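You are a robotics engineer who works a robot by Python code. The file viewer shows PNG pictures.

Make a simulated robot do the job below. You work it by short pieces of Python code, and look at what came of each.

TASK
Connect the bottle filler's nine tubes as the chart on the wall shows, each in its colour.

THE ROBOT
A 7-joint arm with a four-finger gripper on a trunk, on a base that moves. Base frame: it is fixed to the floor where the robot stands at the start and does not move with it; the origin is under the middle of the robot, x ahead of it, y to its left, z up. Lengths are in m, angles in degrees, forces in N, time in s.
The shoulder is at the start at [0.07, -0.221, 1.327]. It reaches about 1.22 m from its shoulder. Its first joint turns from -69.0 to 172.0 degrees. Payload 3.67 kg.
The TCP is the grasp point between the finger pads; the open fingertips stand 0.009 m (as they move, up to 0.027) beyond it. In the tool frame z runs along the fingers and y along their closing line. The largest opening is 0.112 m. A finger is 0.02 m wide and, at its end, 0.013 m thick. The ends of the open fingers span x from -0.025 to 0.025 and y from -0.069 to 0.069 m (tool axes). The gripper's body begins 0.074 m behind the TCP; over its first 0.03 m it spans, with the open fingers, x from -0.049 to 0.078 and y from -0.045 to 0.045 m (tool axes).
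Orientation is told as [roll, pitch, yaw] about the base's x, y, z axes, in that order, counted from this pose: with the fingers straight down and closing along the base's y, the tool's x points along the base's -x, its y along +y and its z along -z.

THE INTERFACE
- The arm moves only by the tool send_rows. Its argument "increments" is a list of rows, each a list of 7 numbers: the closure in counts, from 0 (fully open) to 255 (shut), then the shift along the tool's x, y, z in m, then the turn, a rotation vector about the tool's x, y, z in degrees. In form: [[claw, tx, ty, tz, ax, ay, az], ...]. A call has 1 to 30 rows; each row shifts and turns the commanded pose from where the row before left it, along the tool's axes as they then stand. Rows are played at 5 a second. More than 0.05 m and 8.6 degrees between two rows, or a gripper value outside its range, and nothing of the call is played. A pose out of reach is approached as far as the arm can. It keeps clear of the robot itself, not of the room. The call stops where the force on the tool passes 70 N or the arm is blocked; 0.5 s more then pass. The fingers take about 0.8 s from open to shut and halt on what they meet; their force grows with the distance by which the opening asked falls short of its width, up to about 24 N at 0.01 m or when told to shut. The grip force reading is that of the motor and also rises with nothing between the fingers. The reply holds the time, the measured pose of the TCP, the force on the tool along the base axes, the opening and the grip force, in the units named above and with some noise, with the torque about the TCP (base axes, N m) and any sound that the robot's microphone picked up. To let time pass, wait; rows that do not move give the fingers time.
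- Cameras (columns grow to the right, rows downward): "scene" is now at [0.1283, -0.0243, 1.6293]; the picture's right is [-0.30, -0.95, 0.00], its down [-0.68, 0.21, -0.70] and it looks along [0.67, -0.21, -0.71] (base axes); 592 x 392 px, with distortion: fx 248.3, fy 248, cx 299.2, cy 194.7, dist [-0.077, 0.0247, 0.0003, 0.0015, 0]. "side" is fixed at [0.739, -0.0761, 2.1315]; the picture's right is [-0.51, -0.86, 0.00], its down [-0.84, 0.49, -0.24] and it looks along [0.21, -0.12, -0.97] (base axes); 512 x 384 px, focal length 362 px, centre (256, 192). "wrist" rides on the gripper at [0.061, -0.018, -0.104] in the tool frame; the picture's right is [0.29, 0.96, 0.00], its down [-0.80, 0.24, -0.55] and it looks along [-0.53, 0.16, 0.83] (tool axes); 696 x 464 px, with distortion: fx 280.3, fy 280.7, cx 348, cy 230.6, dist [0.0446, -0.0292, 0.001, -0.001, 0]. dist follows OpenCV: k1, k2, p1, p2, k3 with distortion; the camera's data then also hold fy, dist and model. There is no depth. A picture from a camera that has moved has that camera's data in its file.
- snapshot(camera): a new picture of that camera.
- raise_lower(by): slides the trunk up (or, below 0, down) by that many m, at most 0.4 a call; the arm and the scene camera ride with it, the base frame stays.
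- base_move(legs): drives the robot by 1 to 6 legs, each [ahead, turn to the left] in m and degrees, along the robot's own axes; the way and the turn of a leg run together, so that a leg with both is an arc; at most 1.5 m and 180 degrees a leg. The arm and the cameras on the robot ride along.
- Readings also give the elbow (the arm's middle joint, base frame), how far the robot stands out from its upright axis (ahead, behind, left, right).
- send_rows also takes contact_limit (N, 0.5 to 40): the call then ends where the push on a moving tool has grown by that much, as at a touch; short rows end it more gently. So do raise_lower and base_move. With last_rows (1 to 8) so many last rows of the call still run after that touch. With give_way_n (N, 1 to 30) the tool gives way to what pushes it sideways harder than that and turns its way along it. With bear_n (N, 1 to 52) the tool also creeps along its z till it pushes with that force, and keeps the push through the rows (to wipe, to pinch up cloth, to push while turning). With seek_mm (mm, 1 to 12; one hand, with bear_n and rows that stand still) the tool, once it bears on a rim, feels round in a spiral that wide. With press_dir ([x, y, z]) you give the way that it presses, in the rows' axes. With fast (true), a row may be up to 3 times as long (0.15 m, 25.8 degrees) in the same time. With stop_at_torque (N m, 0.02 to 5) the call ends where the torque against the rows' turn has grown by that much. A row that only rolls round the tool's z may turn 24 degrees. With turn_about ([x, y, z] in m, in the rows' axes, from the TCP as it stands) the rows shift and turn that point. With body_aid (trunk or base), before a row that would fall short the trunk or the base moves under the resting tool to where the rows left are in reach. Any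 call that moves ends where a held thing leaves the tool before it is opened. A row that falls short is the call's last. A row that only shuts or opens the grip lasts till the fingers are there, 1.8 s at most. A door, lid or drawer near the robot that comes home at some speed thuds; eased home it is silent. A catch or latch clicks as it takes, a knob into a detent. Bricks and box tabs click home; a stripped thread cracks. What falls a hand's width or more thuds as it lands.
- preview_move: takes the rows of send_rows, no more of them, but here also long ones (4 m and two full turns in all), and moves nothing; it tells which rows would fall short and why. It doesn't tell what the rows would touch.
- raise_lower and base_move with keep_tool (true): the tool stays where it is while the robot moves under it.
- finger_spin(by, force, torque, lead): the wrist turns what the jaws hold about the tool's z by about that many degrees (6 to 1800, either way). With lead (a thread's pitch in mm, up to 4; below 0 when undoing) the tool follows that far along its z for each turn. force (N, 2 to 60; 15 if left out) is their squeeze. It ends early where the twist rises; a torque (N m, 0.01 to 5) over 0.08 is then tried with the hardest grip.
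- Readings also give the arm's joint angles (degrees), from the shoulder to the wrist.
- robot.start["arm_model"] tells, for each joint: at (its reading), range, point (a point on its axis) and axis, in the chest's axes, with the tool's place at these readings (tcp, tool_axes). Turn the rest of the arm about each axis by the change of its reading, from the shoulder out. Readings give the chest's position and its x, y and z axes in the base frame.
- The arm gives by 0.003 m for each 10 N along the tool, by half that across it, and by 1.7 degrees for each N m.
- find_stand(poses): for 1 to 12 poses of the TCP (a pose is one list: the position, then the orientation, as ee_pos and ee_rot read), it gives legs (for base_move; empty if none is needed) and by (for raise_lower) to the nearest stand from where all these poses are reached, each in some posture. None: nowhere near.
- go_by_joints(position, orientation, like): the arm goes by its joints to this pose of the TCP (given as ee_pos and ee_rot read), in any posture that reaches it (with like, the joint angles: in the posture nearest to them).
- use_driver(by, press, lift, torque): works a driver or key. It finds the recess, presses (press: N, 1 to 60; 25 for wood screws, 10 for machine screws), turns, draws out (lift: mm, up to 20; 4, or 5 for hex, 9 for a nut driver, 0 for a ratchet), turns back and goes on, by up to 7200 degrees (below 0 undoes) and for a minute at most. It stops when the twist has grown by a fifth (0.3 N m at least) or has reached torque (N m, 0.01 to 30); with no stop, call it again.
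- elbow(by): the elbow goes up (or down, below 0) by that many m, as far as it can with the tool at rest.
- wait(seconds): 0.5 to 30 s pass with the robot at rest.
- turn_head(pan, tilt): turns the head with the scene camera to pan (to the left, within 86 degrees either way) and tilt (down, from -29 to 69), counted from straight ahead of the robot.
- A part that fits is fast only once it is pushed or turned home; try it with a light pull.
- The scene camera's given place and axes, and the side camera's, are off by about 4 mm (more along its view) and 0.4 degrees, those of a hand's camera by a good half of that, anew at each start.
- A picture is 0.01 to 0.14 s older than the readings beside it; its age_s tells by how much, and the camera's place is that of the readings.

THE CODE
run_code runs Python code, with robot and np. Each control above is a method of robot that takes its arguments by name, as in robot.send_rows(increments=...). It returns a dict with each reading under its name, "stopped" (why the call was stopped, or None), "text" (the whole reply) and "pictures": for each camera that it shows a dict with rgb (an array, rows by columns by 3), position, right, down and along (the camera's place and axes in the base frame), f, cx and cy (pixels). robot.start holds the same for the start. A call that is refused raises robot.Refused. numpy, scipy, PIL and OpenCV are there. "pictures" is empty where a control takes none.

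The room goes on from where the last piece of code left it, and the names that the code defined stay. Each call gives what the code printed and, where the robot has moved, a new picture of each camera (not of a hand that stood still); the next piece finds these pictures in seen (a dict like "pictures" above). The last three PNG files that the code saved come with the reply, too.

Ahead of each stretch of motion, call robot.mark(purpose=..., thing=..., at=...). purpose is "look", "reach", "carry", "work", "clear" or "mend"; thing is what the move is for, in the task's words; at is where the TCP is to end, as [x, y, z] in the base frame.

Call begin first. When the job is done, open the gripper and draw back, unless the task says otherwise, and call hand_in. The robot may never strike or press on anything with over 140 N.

Request:
begin()

```text
The code runs in /workdir/runs/start0.
clock: 0.0
ee_pos: [0.4102, 0.2956, 1.1941]
ee_rot: [0.0, -0.1, -0.1]
contact_force: [0.0, 0.4, 0.8]
ft_torque: [0.01, 0.0, 0.0]
width: 0.1119
finger_force: 0.1
joint angles: [121.9, -5.0, 78.0, 111.3, 116.5, 66.5, -72.7]
elbow: [0.5134, -0.1395, 1.5932]
trunk travel left (down, up): [-0.775, 0.065]
robot x, y, heading: [0.0004, 0.0001, 0.2]
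stands out: [0.603, 0.28, 0.374, 0.3]
chest position: [-0.0, -0.0002, 1.3272]
chest axes: [[1.0, 0.0, -0.0002], [0.0, 1.0, 0.0001], [0.0002, -0.0001, 1.0]]
head pan, tilt: [-17.3, 45.5]
at 0 s; pictures: scene, wrist, side
```

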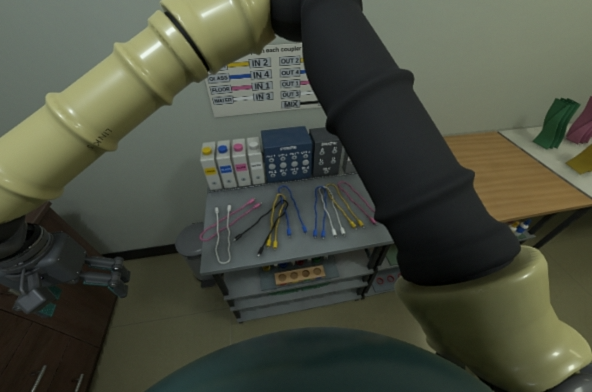

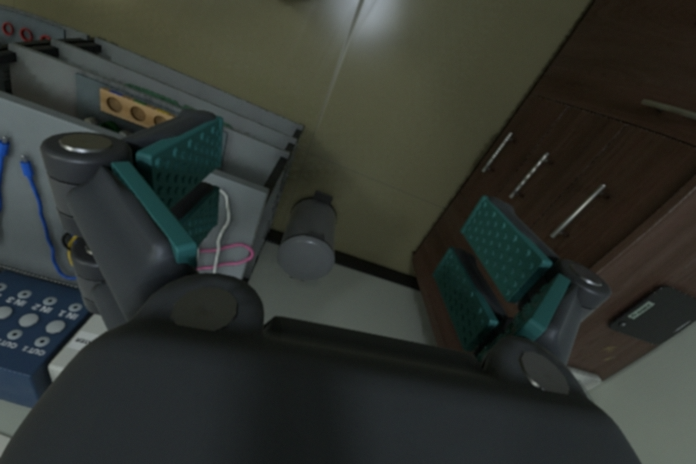

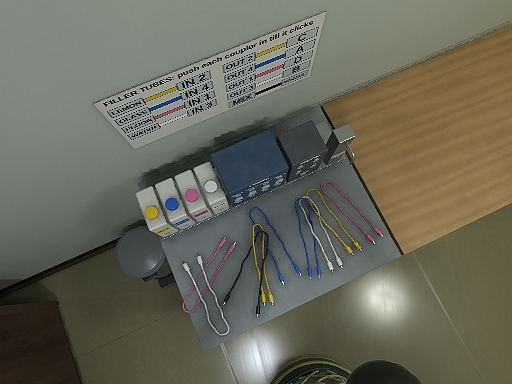

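```python
import numpy as np, cv2, json
from PIL import Image
print(robot.start.keys())
for k,v in robot.start.items():
    if k not in('pictures',): print(k, v)
P=robot.start['pictures']
for c in P:
    print(c,{k:(v if k!='rgb' else v.shape) for k,v in P[c].items()})
def save(img,name,box=None,s=3):
    if box: img=img[box[1]:box[3],box[0]:box[2]]
    img=cv2.resize(img,None,fx=s,fy=s,interpolation=cv2.INTER_CUBIC)
    Image.fromarray(img).save(name)
save(P['side']['rgb'],'a.png',(80,0,420,360),4)
save(P['scene']['rgb'],'b.png',(180,30,420,330),4)
```

```text
dict_keys(['stopped', 'text', 'clock', 'ee_pos', 'ee_rot', 'contact_force', 'ft_torque', 'width', 'finger_force', 'joint angles', 'elbow', 'trunk travel left (down, up)', 'robot x, y, heading', 'stands out', 'chest position', 'chest axes', 'head pan, tilt', 'pictures', 'arm_model'])
stopped None
text clock: 0.0
ee_pos: [0.4102, 0.2956, 1.1941]
ee_rot: [0.0, -0.1, -0.1]
contact_force: [0.0, 0.4, 0.8]
ft_torque: [0.01, 0.0, 0.0]
width: 0.1119
finger_force: 0.1
joint angles: [121.9, -5.0, 78.0, 111.3, 116.5, 66.5, -72.7]
elbow: [0.5134, -0.1395, 1.5932]
trunk travel left (down, up): [-0.775, 0.065]
robot x, y, heading: [0.0004, 0.0001, 0.2]
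stands out: [0.603, 0.28, 0.374, 0.3]
chest position: [-0.0, -0.0002, 1.3272]
chest axes: [[1.0, 0.0, -0.0002], [0.0, 1.0, 0.0001], [0.0002, -0.0001, 1.0]]
head pan, tilt: [-17.3, 45.5]
clock 0.0
ee_pos [0.4102, 0.2956, 1.1941]
ee_rot [0.0, -0.1, -0.1]
contact_force [0.0, 0.4, 0.8]
ft_torque [0.01, 0.0, 0.0]
width 0.1119
finger_force 0.1
joint angles [121.9, -5.0, 78.0, 111.3, 116.5, 66.5, -72.7]
elbow [0.5134, -0.1395, 1.5932]
trunk travel left (down, up) [-0.775, 0.065]
robot x, y, heading [0.0004, 0.0001, 0.2]
stands out [0.603, 0.28, 0.374, 0.3]
chest position [-0.0, -0.0002, 1.3272]
chest axes [[1.0, 0.0, -0.0002], [0.0, 1.0, 0.0001], [0.0002, -0.0001, 1.0]]
head pan, tilt [-17.3, 45.5]
arm_model {'at': [121.92, -5.0, 77.96, 111.29, 116.51, 66.51, -72.71], 'range': [[-66.0, 170.0], [-23.0, 147.0], [-147.0, 147.0], [2.0, 144.0], [-164.0, 164.0], [-115.0, 115.0], [-172.0, 172.0]], 'point': [[0.0698, -0.1361, 0.0001], [0.0698, -0.2214, 0.0001], [0.2017, -0.2078, 0.0823], [0.5108, -0.1405, 0.266], [0.4984, 0.01, 0.2198], [0.4097, 0.296, 0.0898], [0.4098, 0.296, 0.0348]], 'axis': [[0.0, -1.0, 0.0001], [0.5289, 0.0, -0.8487], [0.8454, 0.0871, 0.5269], [-0.5327, 0.2078, 0.8204], [-0.2716, 0.8761, -0.3983], [-0.955, -0.2965, -0.001], [0.0009, 0.0005, -1.0]], 'slides': [False, False, False, False, False, False, False], 'tcp': [0.4099, 0.2961, -0.1317], 'tool_axes': [[-1.0, 0.0008, -0.0009], [0.0008, 1.0, 0.0005], [0.0009, 0.0005, -1.0]]}
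scene {'position': array([ 0.1283, -0.0243,  1.6293]), 'right': array([-0.2966, -0.955 ,  0.    ]), 'down': array([-0.6818,  0.2117, -0.7003]), 'along': array([ 0.6688, -0.2077, -0.7139]), 'f': 248.3, 'cx': 299.2, 'cy': 194.7, 'fy': 248.0, 'dist': array([-0.077 ,  0.0247,  0.0003,  0.0015,  0.    ]), 'model': 'radial', 'age_s': 0.095, 'rgb': (392, 592, 3)}
wrist {'position': array([0.3494, 0.2778, 1.2995]), 'right': array([-0.288 ,  0.9576, -0.002 ]), 'down': array([0.7972, 0.2408, 0.5536]), 'along': array([ 0.5306,  0.1579, -0.8328]), 'f': 280.3, 'cx': 348.0, 'cy': 230.6, 'fy': 280.7, 'dist': array([ 0.0446, -0.0292,  0.001 , -0.001 ,  0.    ]), 'model': 'radial', 'age_s': 0.099, 'rgb': (464, 696, 3)}
side {'position': array([ 0.739 , -0.0761,  2.1315]), 'right': array([-0.5071, -0.8619,  0.    ]), 'down': array([-0.8362,  0.492 , -0.2423]), 'along': array([ 0.2089, -0.1229, -0.9702]), 'f': 361.6, 'cx': 256.0, 'cy': 192.0, 'age_s': 0.101, 'rgb': (384, 512, 3)}
at 0 s; pictures: a.png, b.png
```

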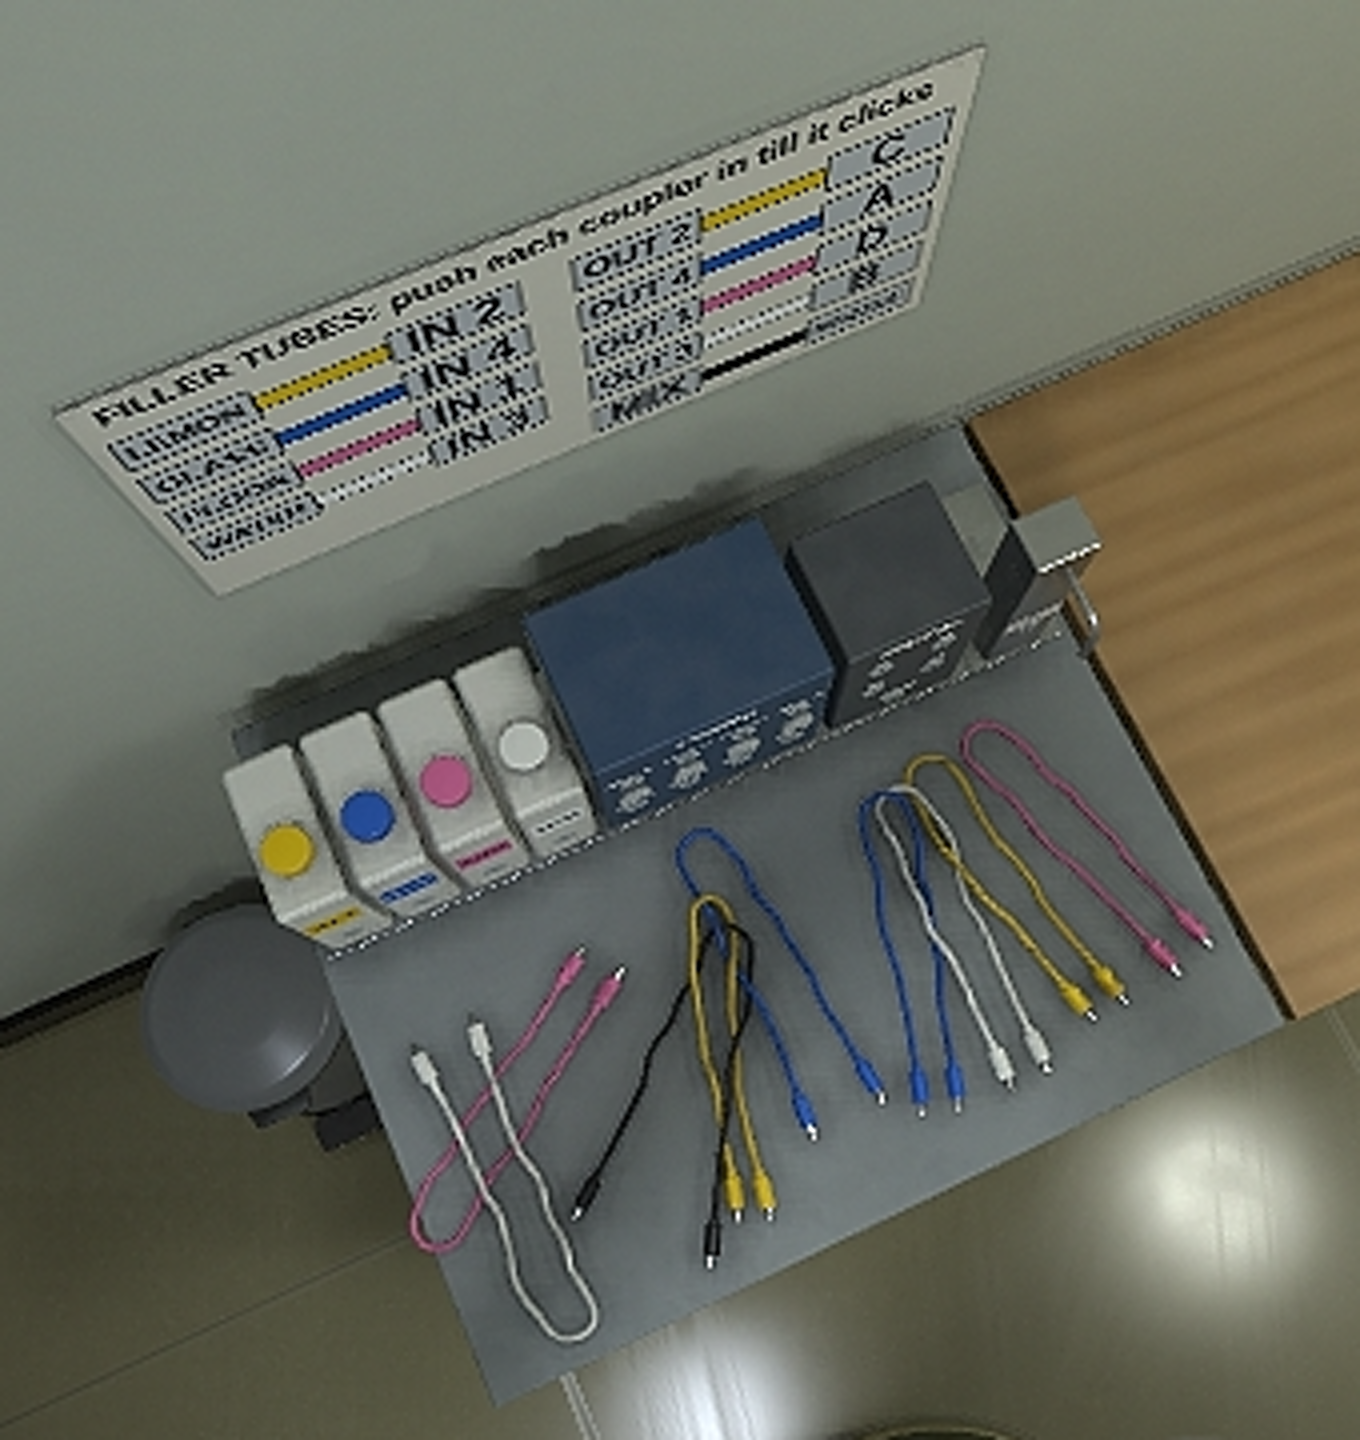

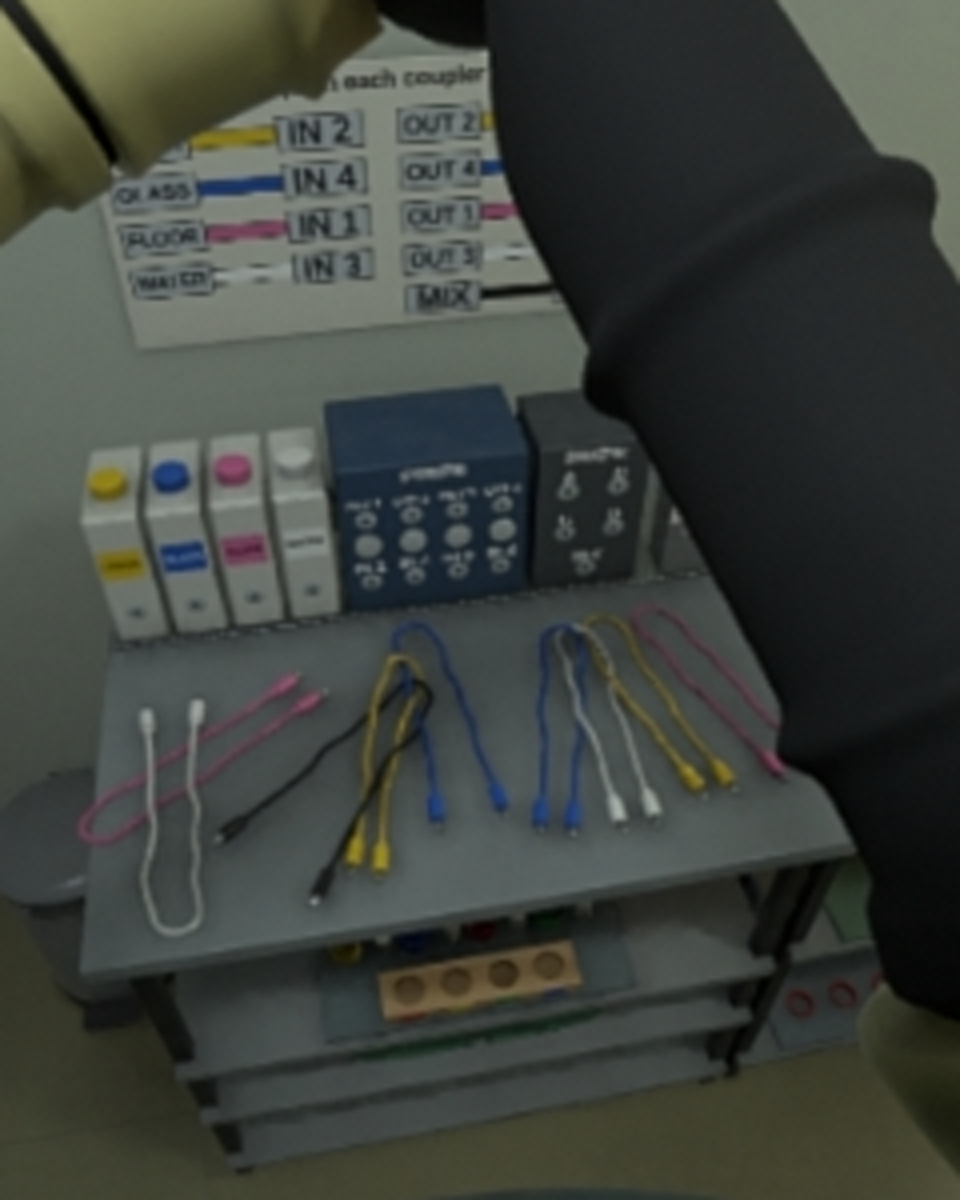

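```python
from scipy.spatial.transform import Rotation as Rot
from scipy.optimize import least_squares
np.set_printoptions(precision=4,suppress=True,linewidth=160)
def KD(c):
    K=np.array([[c['f'],0,c['cx']],[0,c.get('fy',c['f']),c['cy']],[0,0,1.]])
    D=np.array(c.get('dist',np.zeros(5)),float)
    return K,D
def camR(c):
    R=np.stack([c['right'],c['down'],c['along']],1).astype(float)
    u,_,vt=np.linalg.svd(R); return u@vt
def ray(c,uv):
    K,D=KD(c)
    p=cv2.undistortPointsIter(np.array([[uv]],float),K,D,None,None,(3,50,1e-9))[0,0]
    d=camR(c)@np.array([p[0],p[1],1.]); return np.array(c['position'],float),d/np.linalg.norm(d)
def proj(c,X):
    K,D=KD(c); X=np.atleast_2d(np.array(X,float))
    Xc=(X-c['position'])@camR(c)
    return cv2.projectPoints(Xc,np.zeros(3),np.zeros(3),K,D)[0][:,0].squeeze()
def onplane(c,uv,p0,n=(0,0,1)):
    o,d=ray(c,uv); n=np.array(n,float)
    if np.isscalar(p0): p0=np.array([0,0,p0])
    return o+d*((p0-o)@n)/(d@n)
def tri(*obs):
    A=np.zeros((3,3));b=np.zeros(3);rs=[]
    for c,uv in obs:
        o,d=ray(c,uv);M=np.eye(3)-np.outer(d,d);A+=M;b+=M@o;rs.append((o,M))
    X=np.linalg.solve(A,b)
    return X,[round(float(np.linalg.norm(M@(X-o))),4) for o,M in rs]
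def avg(cam,n=8):
    L=[robot.snapshot(camera=cam)['pictures'][cam] for i in range(n)]
    c=dict(L[-1]); c['rgb']=np.mean([l['rgb'].astype(float) for l in L],0).round().astype(np.uint8); return c
sc0=avg('scene');sd0=avg('side');wr0=avg('wrist',3)
S=lambda x,y:((x+.5)/4-.5+80,(y+.5)/4-.5)
C=lambda x,y:((x+.5)/4-.5+180,(y+.5)/4-.5+30)
pairs={'tblFL':((497,1405),(82,975)),'ycap':((287,852),(108,483)),'wcap':((523,746),(294,458)),
'pumpTFL':((590,770),(336,472)),'pumpTFR':((833,672),(530,452)),'pumpTBL':((526,615),(325,403)),'pumpTBR':((760,520),(499,386)),
'w1':((425,1068),(148,720)),'w2':((479,1040),(197,712)),'k1':((586,1194),(231,830)),'k2':((713,1238),(322,884)),
'y1':((735,1192),(354,852)),'y2':((764,1192),(381,857)),'b1':((805,1113),(436,806)),'b2':((870,1078),(499,795)),'p':((1161,955),(771,762)),'y4':((1108,982),(722,772))}
for k,(a,b) in pairs.items(): print(k,*tri((sd0,S(*a)),(sc0,C(*b))))
save(sd0['rgb'],'a.png',(120,100,420,360),5)
save(wr0['rgb'],'c.png',(0,100,300,420),4)
```

```text
tblFL [0.6328 0.1956 0.7953] [0.0018, 0.0018]
ycap [1.0916 0.0997 1.0045] [0.0012, 0.0012]
wcap [ 1.0724 -0.1028  1.0065] [0.0009, 0.0009]
pumpTFL [ 1.0267 -0.1403  1.0099] [0.0019, 0.0019]
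pumpTFR [ 0.9974 -0.3511  1.0117] [0.0026, 0.0026]
pumpTBL [ 1.1672 -0.1573  1.0118] [0.0, 0.0]
pumpTBR [ 1.1418 -0.3654  1.012 ] [0.0004, 0.0004]
w1 [0.913  0.112  0.8129] [0.0003, 0.0003]
w2 [0.9105 0.0589 0.8112] [0.0004, 0.0004]
k1 [0.7458 0.0426 0.8056] [0.0007, 0.0007]
k2 [ 0.6574 -0.0339  0.8061] [0.0017, 0.0017]
y1 [ 0.6811 -0.0705  0.8104] [0.0014, 0.0014]
y2 [ 0.6681 -0.0935  0.8101] [0.0005, 0.0005]
b1 [ 0.7075 -0.1597  0.8151] [0.0001, 0.0001]
b2 [ 0.704  -0.2255  0.8119] [0.0004, 0.0004]
p [ 0.6621 -0.5144  0.8074] [0.0003, 0.0003]
y4 [ 0.6664 -0.4589  0.8065] [0.0002, 0.0002]
at 0 s; pictures: a.png, c.png
```

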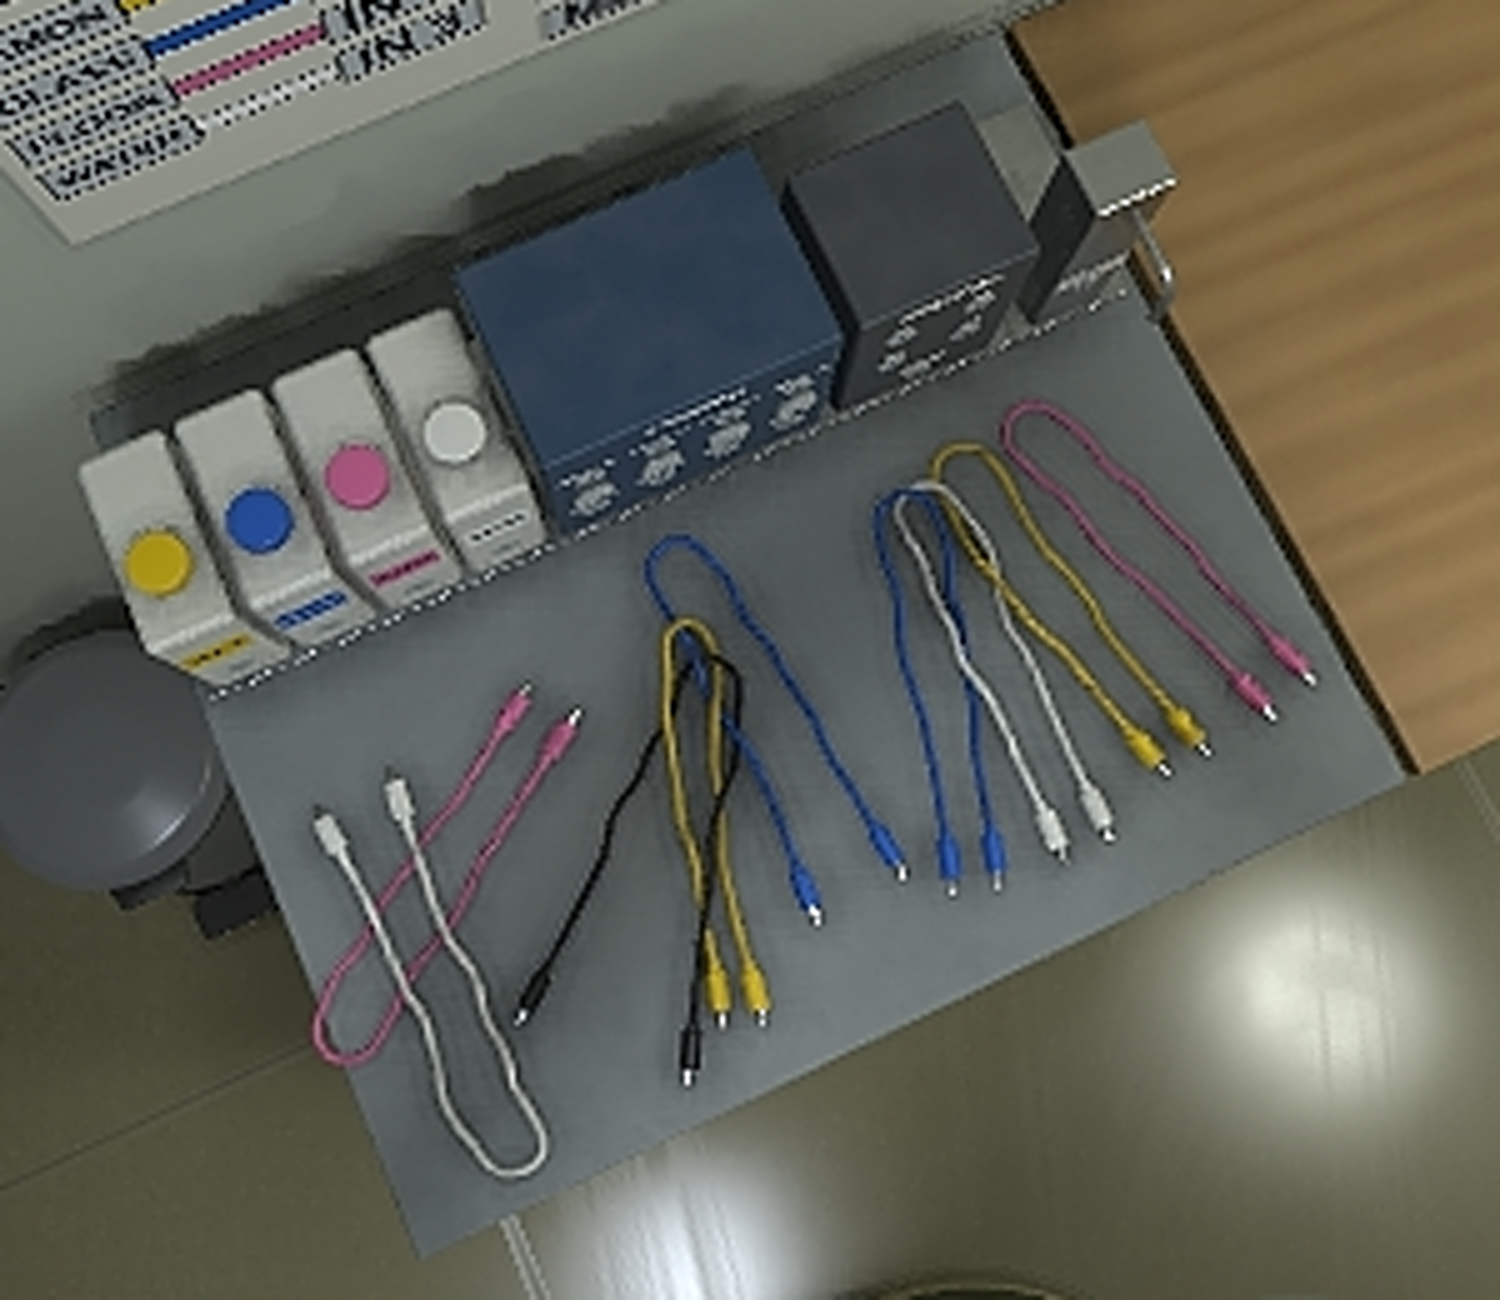

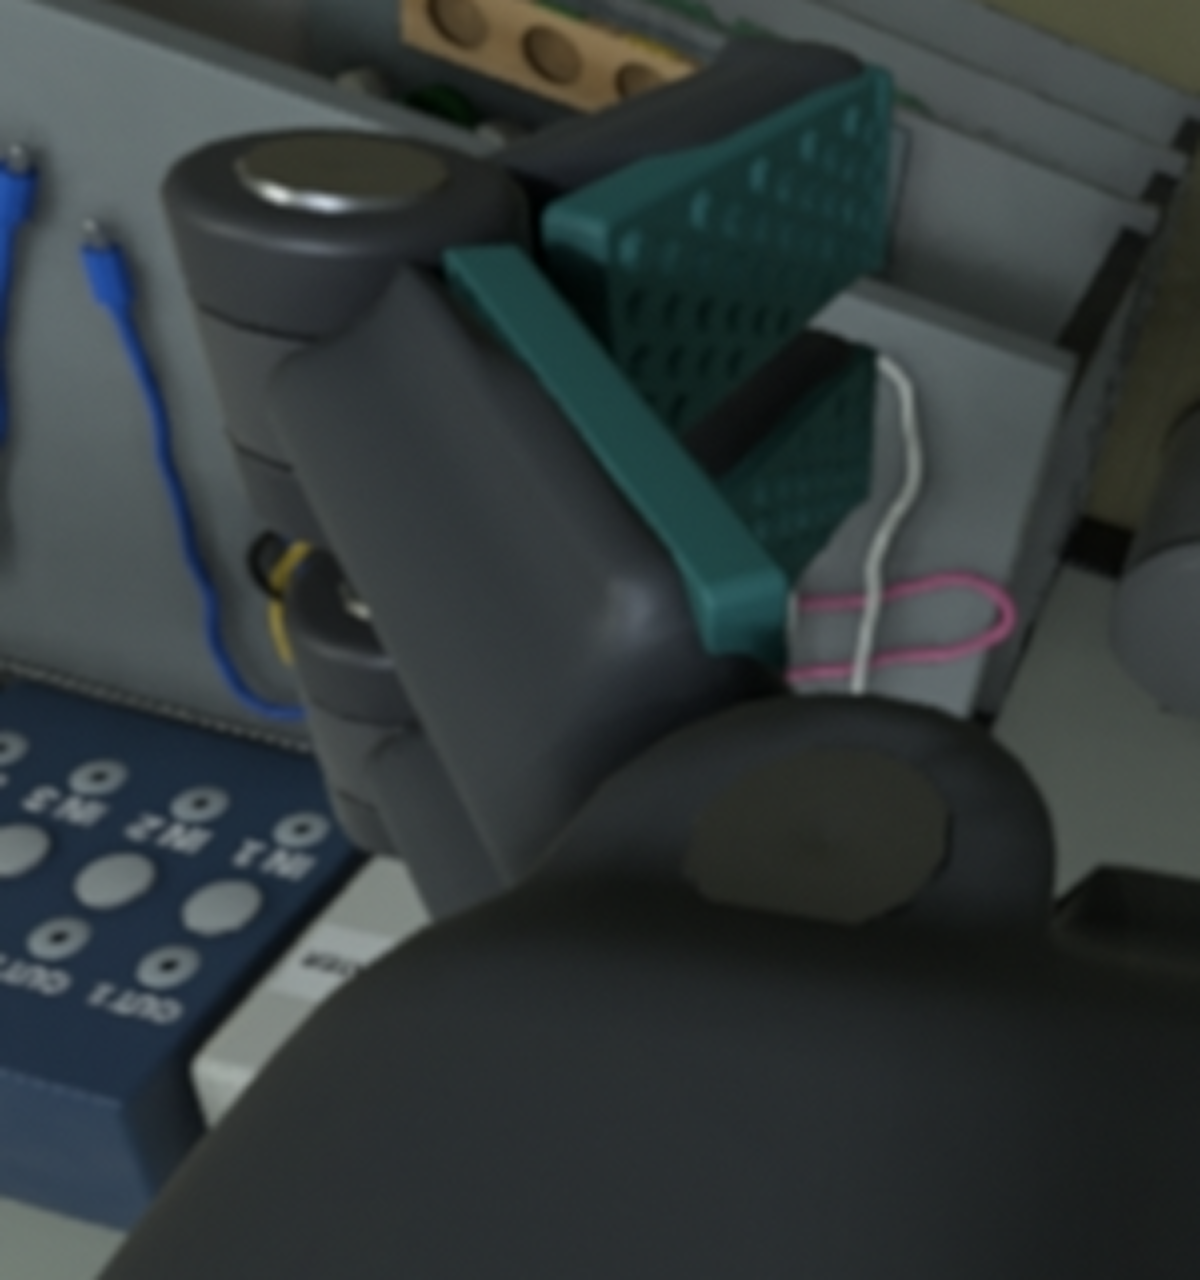

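```python
S5=lambda x,y:((x+.5)/5-.5+120,(y+.5)/5-.5+100)
tr={'w1':[(318,808),(345,865),(400,975),(428,1030),(445,1115),(490,1165),(520,1174),(545,1145),(520,1090),(487,1020),(478,980),(440,925),(410,835),(390,770)],
'p1':[(530,688),(497,735),(450,810),(390,895),(370,935),(330,985),(317,1030),(340,1060),(375,1045),(410,980),(460,905),(480,865),(548,760),(578,710)],
'k':[(520,1020),(548,970),(595,870),(612,815),(660,740),(690,665),(715,657),(738,685),(738,750),(715,830),(692,1020),(687,1082)],
'y1':[(723,1024),(712,955),(695,870),(678,815),(666,720),(667,645),(685,621),(712,640),(720,700),(720,850),(748,960),(763,1022)],
'b1':[(817,922),(795,860),(755,765),(705,690),(660,605),(647,570),(675,538),(715,560),(750,620),(810,715),(870,820),(905,878)],
'b2':[(952,893),(947,830),(930,745),(900,650),(897,600),(880,540),(885,500),(915,488),(945,530),(950,590),(970,700),(975,760),(988,830),(998,888)],
'w2':[(1065,857),(1040,810),(985,700),(955,645),(925,565),(898,515),(920,485),(955,505),(990,560),(1000,610),(1045,690),(1085,785),(1110,838)],
'y2':[(1168,773),(1130,730),(1080,665),(1020,610),(965,540),(935,475),(955,448),(995,460),(1040,540),(1095,610),(1115,650),(1170,710),(1207,752)],
'p2':[(1274,718),(1235,675),(1170,605),(1110,560),(1060,500),(1010,450),(1010,415),(1040,403),(1085,435),(1110,472),(1150,495),(1200,565),(1270,635),(1315,682)]}
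TUB={}
for k,v in tr.items():
    X=np.array([onplane(sd0,S5(*p),0.806) for p in v]);TUB[k]=X
    print(k,np.linalg.norm(np.diff(X,axis=0),axis=1).sum().round(3),X[0],X[-1])
for n,p in {'FL':(422,1258),'FR':(1405,772),'BR':(1000,30),'BL':(90,415)}.items(): print(n,onplane(sd0,S5(*p),0.8))
save(sc0['rgb'],'a.png',(0,180,160,340),7)
AM=robot.start['arm_model']
def fk(q,chest=(0,0,1.3272),head=0.,full=False):
    R=np.eye(3);t=np.zeros(3);pts=[]
    for i in range(7):
        a=np.array(AM['axis'][i]);a=a/np.linalg.norm(a);p=np.array(AM['point'][i])
        pts.append(R@p+t)
        Ri=Rot.from_rotvec(a*np.radians(q[i]-AM['at'][i])).as_matrix()
        t=R@(p-Ri@p)+t;R=R@Ri
    H=Rot.from_euler('z',head,degrees=True).as_matrix()
    pos=H@(R@np.array(AM['tcp'])+t)+chest;Rt=H@R@np.array(AM['tool_axes']).T
    if full: return pos,Rt,np.array([H@p+chest for p in pts])
    return pos,Rt
R0=np.diag([-1.,1,-1])
def rpy2R(r): return Rot.from_euler('xyz',r,degrees=True).as_matrix()@R0
def R2rpy(R): return Rot.from_matrix(R@R0.T).as_euler('xyz',degrees=True)
print(fk(AM['at'],full=True))
print(rpy2R([0,-10,0]))
```

```text
w1 0.609 [0.9358 0.1127 0.806 ] [0.9334 0.0551 0.806 ]
p1 0.606 [ 0.9337 -0.0614  0.806 ] [ 0.9019 -0.0838  0.806 ]
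k 0.604 [0.7342 0.0586 0.806 ] [ 0.6392 -0.0214  0.806 ]
y1 0.592 [ 0.6597 -0.0628  0.806 ] [ 0.6466 -0.0877  0.806 ]
b1 0.617 [ 0.6854 -0.1558  0.806 ] [ 0.6795 -0.226   0.806 ]
b2 0.619 [ 0.6536 -0.2493  0.806 ] [ 0.6399 -0.2795  0.806 ]
w2 0.602 [ 0.6337 -0.3326  0.806 ] [ 0.6285 -0.3678  0.806 ]
y2 0.599 [ 0.6456 -0.4297  0.806 ] [ 0.6438 -0.4626  0.806 ]
p2 0.616 [ 0.6393 -0.5187  0.806 ] [ 0.6456 -0.5598  0.806 ]
FL [0.6322 0.193  0.8   ]
FR [ 0.5583 -0.5804  0.8   ]
BR [ 1.2053 -0.6483  0.8   ]
BL [1.2869 0.1263 0.8   ]
(array([0.4099, 0.2961, 1.1955]), array([[-1.    ,  0.0008,  0.0009],
       [ 0.0008,  1.    ,  0.0005],
       [-0.0009,  0.0005, -1.    ]]), array([[ 0.0698, -0.1361,  1.3273],
       [ 0.0698, -0.2214,  1.3273],
       [ 0.2017, -0.2078,  1.4095],
       [ 0.5108, -0.1405,  1.5932],
       [ 0.4984,  0.01  ,  1.547 ],
       [ 0.4097,  0.296 ,  1.417 ],
       [ 0.4098,  0.296 ,  1.362 ]]))
[[-0.9848  0.      0.1736]
 [ 0.      1.      0.    ]
 [-0.1736  0.     -0.9848]]
at 0 s; pictures: a.png
```

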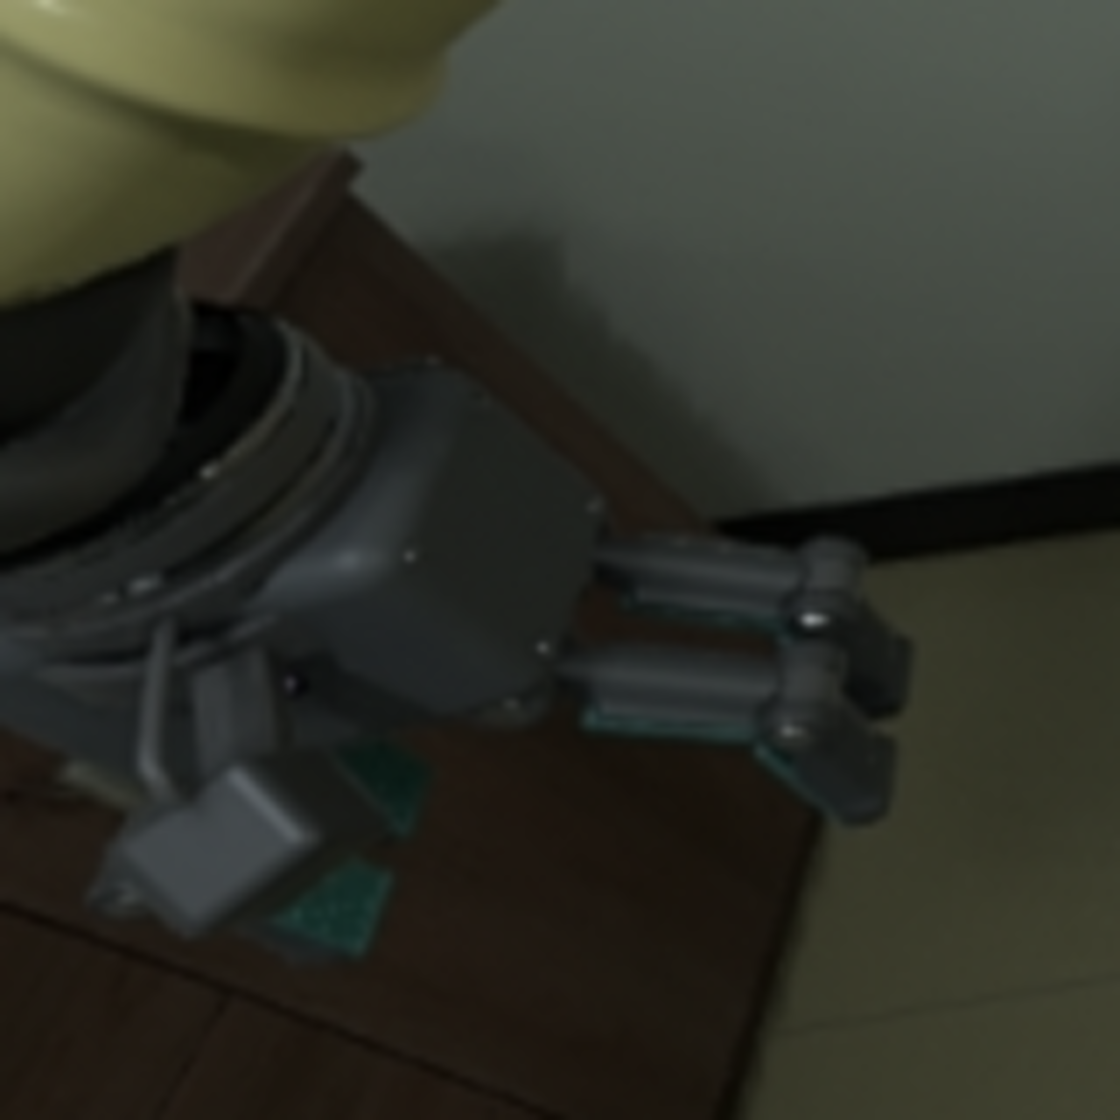

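```python
RNG=np.array(AM['range'])
def Rg(yaw,tilt=9.,roll=0.):
    # coupler tip direction = yaw; fingers lean toward the tip by tilt; roll about coupler axis
    return Rot.from_euler('z',yaw,degrees=True).as_matrix()@Rot.from_euler('x',roll,degrees=True).as_matrix()@Rot.from_euler('y',-tilt,degrees=True).as_matrix()@R0
def ik(p,R,q0,chest,head=0.,w=0.002):
    def f(q):
        pp,RR=fk(q,chest,head)
        return np.r_[(pp-p)*10,Rot.from_matrix(RR@R.T).as_rotvec()*2,w*np.radians(q-q0)]
    s=least_squares(f,np.clip(q0,RNG[:,0]+1,RNG[:,1]-1),bounds=(RNG[:,0],RNG[:,1]),x_scale=50)
    return s.x,np.linalg.norm(s.fun[:6])
poses=[([1.02,0.10,0.87],-8),([0.98,-0.27,0.97],-8),([0.95,-0.53,0.87],-8),([0.68,-0.07,0.83],160),([0.68,-0.07,0.83],-190),([0.66,-0.52,0.83],-165),([0.75,0.04,0.83],130)]
print(robot.find_stand(poses=[list(p)+list(R2rpy(Rg(y))) for p,y in poses])['text'])
for ch in [(0.2,0,1.327),(0.2,0,1.2)]:
  print(ch)
  for p,y in poses:
    for j7 in (-120,120):
        q,e=ik(np.array(p),Rg(y),np.array([70,15,60,90,100,70,j7 if abs(y)>90 else 0.]),np.array(ch))
        print(p,y,q.round(0),round(e,3),fk(q,ch,full=True)[2][3])
```

```text
legs: [[0.225, 0.0]]
by: 0.0
(0.2, 0, 1.327)
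[1.02, 0.1, 0.87] -8 [  90.   10.   62.   78.   86.   61. -100.] 0.0 [ 0.7877 -0.2765  1.3059]
[1.02, 0.1, 0.87] -8 [  90.   10.   62.   78.   86.   61. -100.] 0.0 [ 0.7877 -0.2765  1.3059]
[0.98, -0.27, 0.97] -8 [ 100.   48.   61.  101.   84.   63. -117.] 0.0 [ 0.6382 -0.5876  1.3711]
[0.98, -0.27, 0.97] -8 [ 100.   48.   61.  101.   84.   63. -117.] 0.0 [ 0.6382 -0.5876  1.3711]
[0.95, -0.53, 0.87] -8 [  91.   65.   61.   91.   84.   54. -143.] 0.0 [ 0.5197 -0.6787  1.3155]
[0.95, -0.53, 0.87] -8 [  91.   65.   61.   91.   84.   54. -143.] 0.0 [ 0.5197 -0.6787  1.3155]
[0.68, -0.07, 0.83] 160 [ 117.  -11.   11.  123.   27.   -1. -172.] 0.0 [ 0.7387 -0.1151  1.5284]
[0.68, -0.07, 0.83] 160 [ 84.  37.  60. 123.  75.  62. 108.] 0.0 [ 0.6975 -0.5125  1.2634]
[0.68, -0.07, 0.83] -190 [ 118.  -13.   10.  123.   18.   -2. -172.] 0.0 [ 0.7343 -0.0987  1.5293]
[0.68, -0.07, 0.83] -190 [ 85.  36.  59. 123.  76.  62.  99.] 0.0 [ 0.7051 -0.5028  1.2714]
[0.66, -0.52, 0.83] -165 [ 78.  85.  68. 117.  75.  69.  21.] 0.0 [ 0.3471 -0.736   1.2962]
[0.66, -0.52, 0.83] -165 [ 81.  84.  64. 117.  75.  68.  21.] 0.0 [ 0.349  -0.7359  1.2989]
[0.75, 0.04, 0.83] 130 [ 118.  -21.   13.  112.   45.  -10. -151.] 0.0 [ 0.7127 -0.0301  1.5246]
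[0.75, 0.04, 0.83] 130 [ 81.  27.  67. 112.  78.  62. 137.] 0.0 [ 0.7397 -0.4283  1.2371]
(0.2, 0, 1.2)
[1.02, 0.1, 0.87] -8 [  96.   13.   69.   84.   89.   69. -101.] 0.0 [ 0.7828 -0.3047  1.2402]
[1.02, 0.1, 0.87] -8 [  96.   13.   69.   84.   89.   69. -101.] 0.0 [ 0.7828 -0.3047  1.2402]
[0.98, -0.27, 0.97] -8 [ 104.   51.   70.  103.   89.   75. -120.] 0.0 [ 0.6152 -0.6051  1.2722]
[0.98, -0.27, 0.97] -8 [ 104.   51.   70.  103.   89.   75. -120.] 0.0 [ 0.6152 -0.6051  1.2722]
[0.95, -0.53, 0.87] -8 [  97.   70.   68.   96.   85.   68. -144.] 0.0 [ 0.4835 -0.6967  1.2134]
[0.95, -0.53, 0.87] -8 [  97.   70.   68.   96.   85.   68. -144.] 0.0 [ 0.4835 -0.6967  1.2134]
[0.68, -0.07, 0.83] 160 [ 134.  -13.   12.  130.   30.  -11. -172.] 0.0 [ 0.6572 -0.0991  1.5267]
[0.68, -0.07, 0.83] 160 [ 92.  41.  67. 130.  86.  70. 108.] 0.0 [ 0.6834 -0.5387  1.1978]
[0.68, -0.07, 0.83] -190 [ 134.  -13.   13.  130.   20.  -12. -172.] 0.0 [ 0.6568 -0.0969  1.5264]
[0.68, -0.07, 0.83] -190 [ 92.  40.  67. 130.  86.  71.  98.] 0.0 [ 0.6887 -0.5316  1.2021]
[0.66, -0.52, 0.83] -165 [ 85.  91.  76. 124.  82.  82.  19.] 0.0 [ 0.2949 -0.7419  1.1888]
[0.66, -0.52, 0.83] -165 [ 85.  91.  76. 124.  82.  82.  19.] 0.0 [ 0.2949 -0.7419  1.1888]
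[0.75, 0.04, 0.83] 130 [ 134.  -21.   16.  119.   38.  -18. -141.] 0.0 [ 0.6419 -0.0289  1.5103]
[0.75, 0.04, 0.83] 130 [ 90.  29.  72. 119.  87.  67. 138.] 0.0 [ 0.7397 -0.4466  1.1866]
at 0 s; pictures: scene, wrist, side
```

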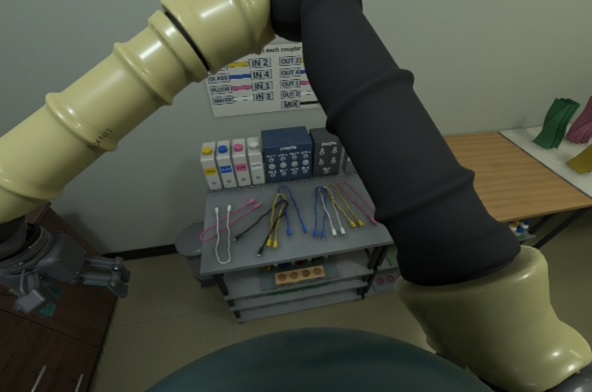

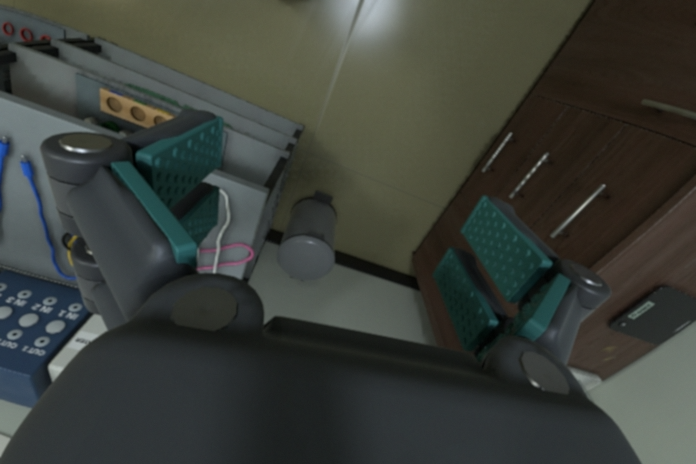

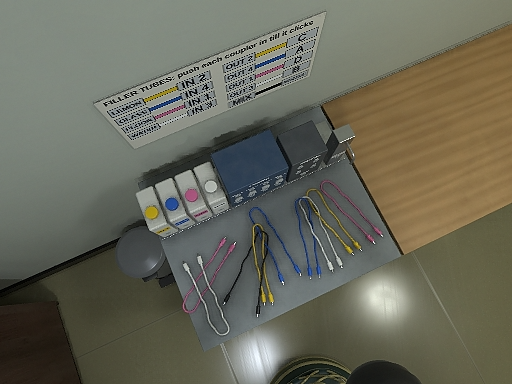

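```python
from scipy.spatial.transform import Slerp
ST={'r':robot.start,'claw':0}
LOG=[]
def upd(r,show=True):
    ST['r']=r
    if show:
        print('pos',np.array(r['ee_pos']),'rot',r['ee_rot'],'F',r['contact_force'],'T',r['ft_torque'],'w',r['width'],r['finger_force'],'q',r['joint angles'],'stop',r['stopped'])
        extra=[l for l in r['text'].split('\n') if l.split(':')[0] not in ('clock','ee_pos','ee_rot','contact_force','ft_torque','width','finger_force','joint angles','elbow','trunk travel left (down, up)','robot x, y, heading','stands out','chest position','chest axes','head pan, tilt')]
        if extra: print('  >>',extra)
    return r
def pose(n=6):
    L=[robot.snapshot(camera='wrist') for i in range(n)]
    if 'ee_pos' not in L[0]: L=[ST['r']]
    return np.mean([l['ee_pos'] for l in L],0),Rot.from_matrix([rpy2R(l['ee_rot']) for l in L]).mean().as_matrix()
def path_rows(p0,R0_,wps,c0,v=0.04,w=7.5,blend=True):
    # wps: list of (p,R,claw); smooth path through way points with eased ends
    Ps=[np.array(p0,float)]+[np.array(a[0],float) for a in wps];Rs=[R0_]+[a[1] for a in wps];Cs=[c0]+[a[2] for a in wps]
    T=[0]
    for i in range(1,len(Ps)):
        ang=np.degrees(Rot.from_matrix(Rs[i-1].T@Rs[i]).magnitude())
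        T.append(T[-1]+max(np.linalg.norm(Ps[i]-Ps[i-1])/v,ang/w,1e-3))
    T=np.array(T);tot=T[-1]
    n=int(np.ceil(tot+1.0)); 
    wts=np.ones(n)
    if n>=3: wts[0]=wts[-1]=0.5
    ts=np.cumsum(wts)/wts.sum()*tot; ts[-1]=tot
    sl=Slerp(T,Rot.from_matrix(Rs));Ps=np.array(Ps)
    PP=np.array([[np.interp(t,T,Ps[:,k]) for k in range(3)] for t in ts])
    if blend and len(wps)>1 and n>3:
        Q=np.vstack([Ps[0],PP]);Q2=Q.copy();Q2[2:-2]=0.25*Q[1:-3]+0.5*Q[2:-2]+0.25*Q[3:-1];PP=Q2[1:]
    rows=[];p=Ps[0];R=R0_
    for t,pn in zip(ts,PP):
        Rn=sl(t).as_matrix()
        rows.append([float(round(np.interp(t,T,Cs)))]+list(R.T@(pn-p))+list(np.degrees(Rot.from_matrix(R.T@Rn).as_rotvec())))
        p,R=pn,Rn
    return [[float(x) for x in r] for r in rows]
r=robot.snapshot(camera='wrist');print(r.keys());print(r['text'])
robot.mark(purpose='reach',thing='white tube coupler',at=[0.905,0.058,0.83])
r=upd(robot.base_move(legs=[[0.2,0]]));print(r['text'])
```

```text
dict_keys(['stopped', 'text', 'taken', 'pictures'])
taken
pos [0.6133 0.2945 1.1943] rot [0.0, 0.0, -0.2] F [0.1, 0.8, 0.3] T [-0.03, 0.02, 0.01] w 0.1119 0.0 q [121.9, -5.0, 78.0, 111.3, 116.5, 66.5, -72.7] stop None
clock: 1.9
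ee_pos: [0.6133, 0.2945, 1.1943]
ee_rot: [0.0, 0.0, -0.2]
contact_force: [0.1, 0.8, 0.3]
ft_torque: [-0.03, 0.02, 0.01]
width: 0.1119
finger_force: 0.0
joint angles: [121.9, -5.0, 78.0, 111.3, 116.5, 66.5, -72.7]
elbow: [0.7138, -0.1414, 1.5919]
trunk travel left (down, up): [-0.775, 0.065]
robot x, y, heading: [0.204, 0.0017, -0.2]
stands out: [0.605, 0.28, 0.374, 0.3]
chest position: [0.2023, -0.0002, 1.3263]
chest axes: [[1.0, -0.0027, -0.001], [0.0027, 1.0, 0.0], [0.001, 0.0, 1.0]]
head pan, tilt: [-17.2, 45.5]
at 2 s; pictures: scene, wrist, side
```

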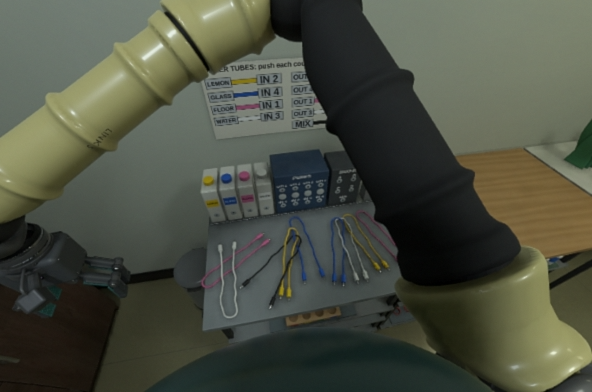

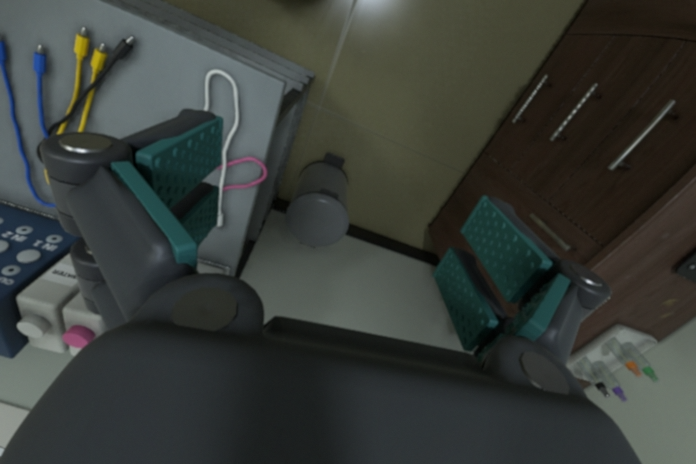

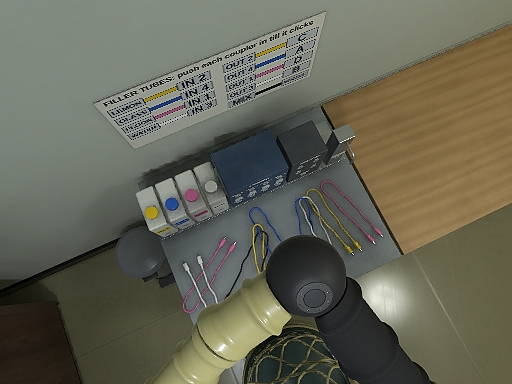

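```python
for i in range(5):
    c=robot.snapshot(camera='wrist')['pictures']['wrist'];print(c['position'],c['right'],c['along'],c['age_s'])
for rr,c in ((robot.start,robot.start['pictures']['wrist']),(ST['r'],seen['wrist'])):
    R=rpy2R(rr['ee_rot']);print(R.T@(c['position']-rr['ee_pos']),'\n',R.T@camR(c))
sc1=avg('scene');wr1=avg('wrist',4)
save(sc1['rgb'],'a.png',(190,140,380,330),7)
p0=np.array(ST['r']['ee_pos']);Rc=rpy2R(ST['r']['ee_rot'])
rows=path_rows(p0,Rc,[([0.86,0.06,0.97],Rg(-4,9),0)],0)
print(len(rows));print(robot.preview_move(increments=rows)['text'])
```

```text
[0.5531 0.2774 1.298 ] [-0.2851  0.9585  0.0001] [ 0.5312  0.1581 -0.8324] 0.091
[0.5531 0.2774 1.298 ] [-0.2851  0.9585  0.0001] [ 0.5312  0.1581 -0.8324] 0.091
[0.5531 0.2774 1.298 ] [-0.2851  0.9585  0.0001] [ 0.5312  0.1581 -0.8324] 0.091
[0.5531 0.2774 1.298 ] [-0.2851  0.9585  0.0001] [ 0.5312  0.1581 -0.8324] 0.091
[0.5531 0.2774 1.298 ] [-0.2851  0.9585  0.0001] [ 0.5312  0.1581 -0.8324] 0.091
[ 0.0606 -0.0179 -0.1055] 
 [[ 0.2897 -0.7977 -0.5289]
 [ 0.9571  0.2422  0.1588]
 [ 0.0014 -0.5522  0.8337]]
[ 0.0601 -0.0173 -0.1037] 
 [[ 0.2885 -0.797  -0.5306]
 [ 0.9575  0.2401  0.1599]
 [-0.0001 -0.5542  0.8324]]
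12
every row is in reach
at 2 s; pictures: scene, wrist, side, a.png
```

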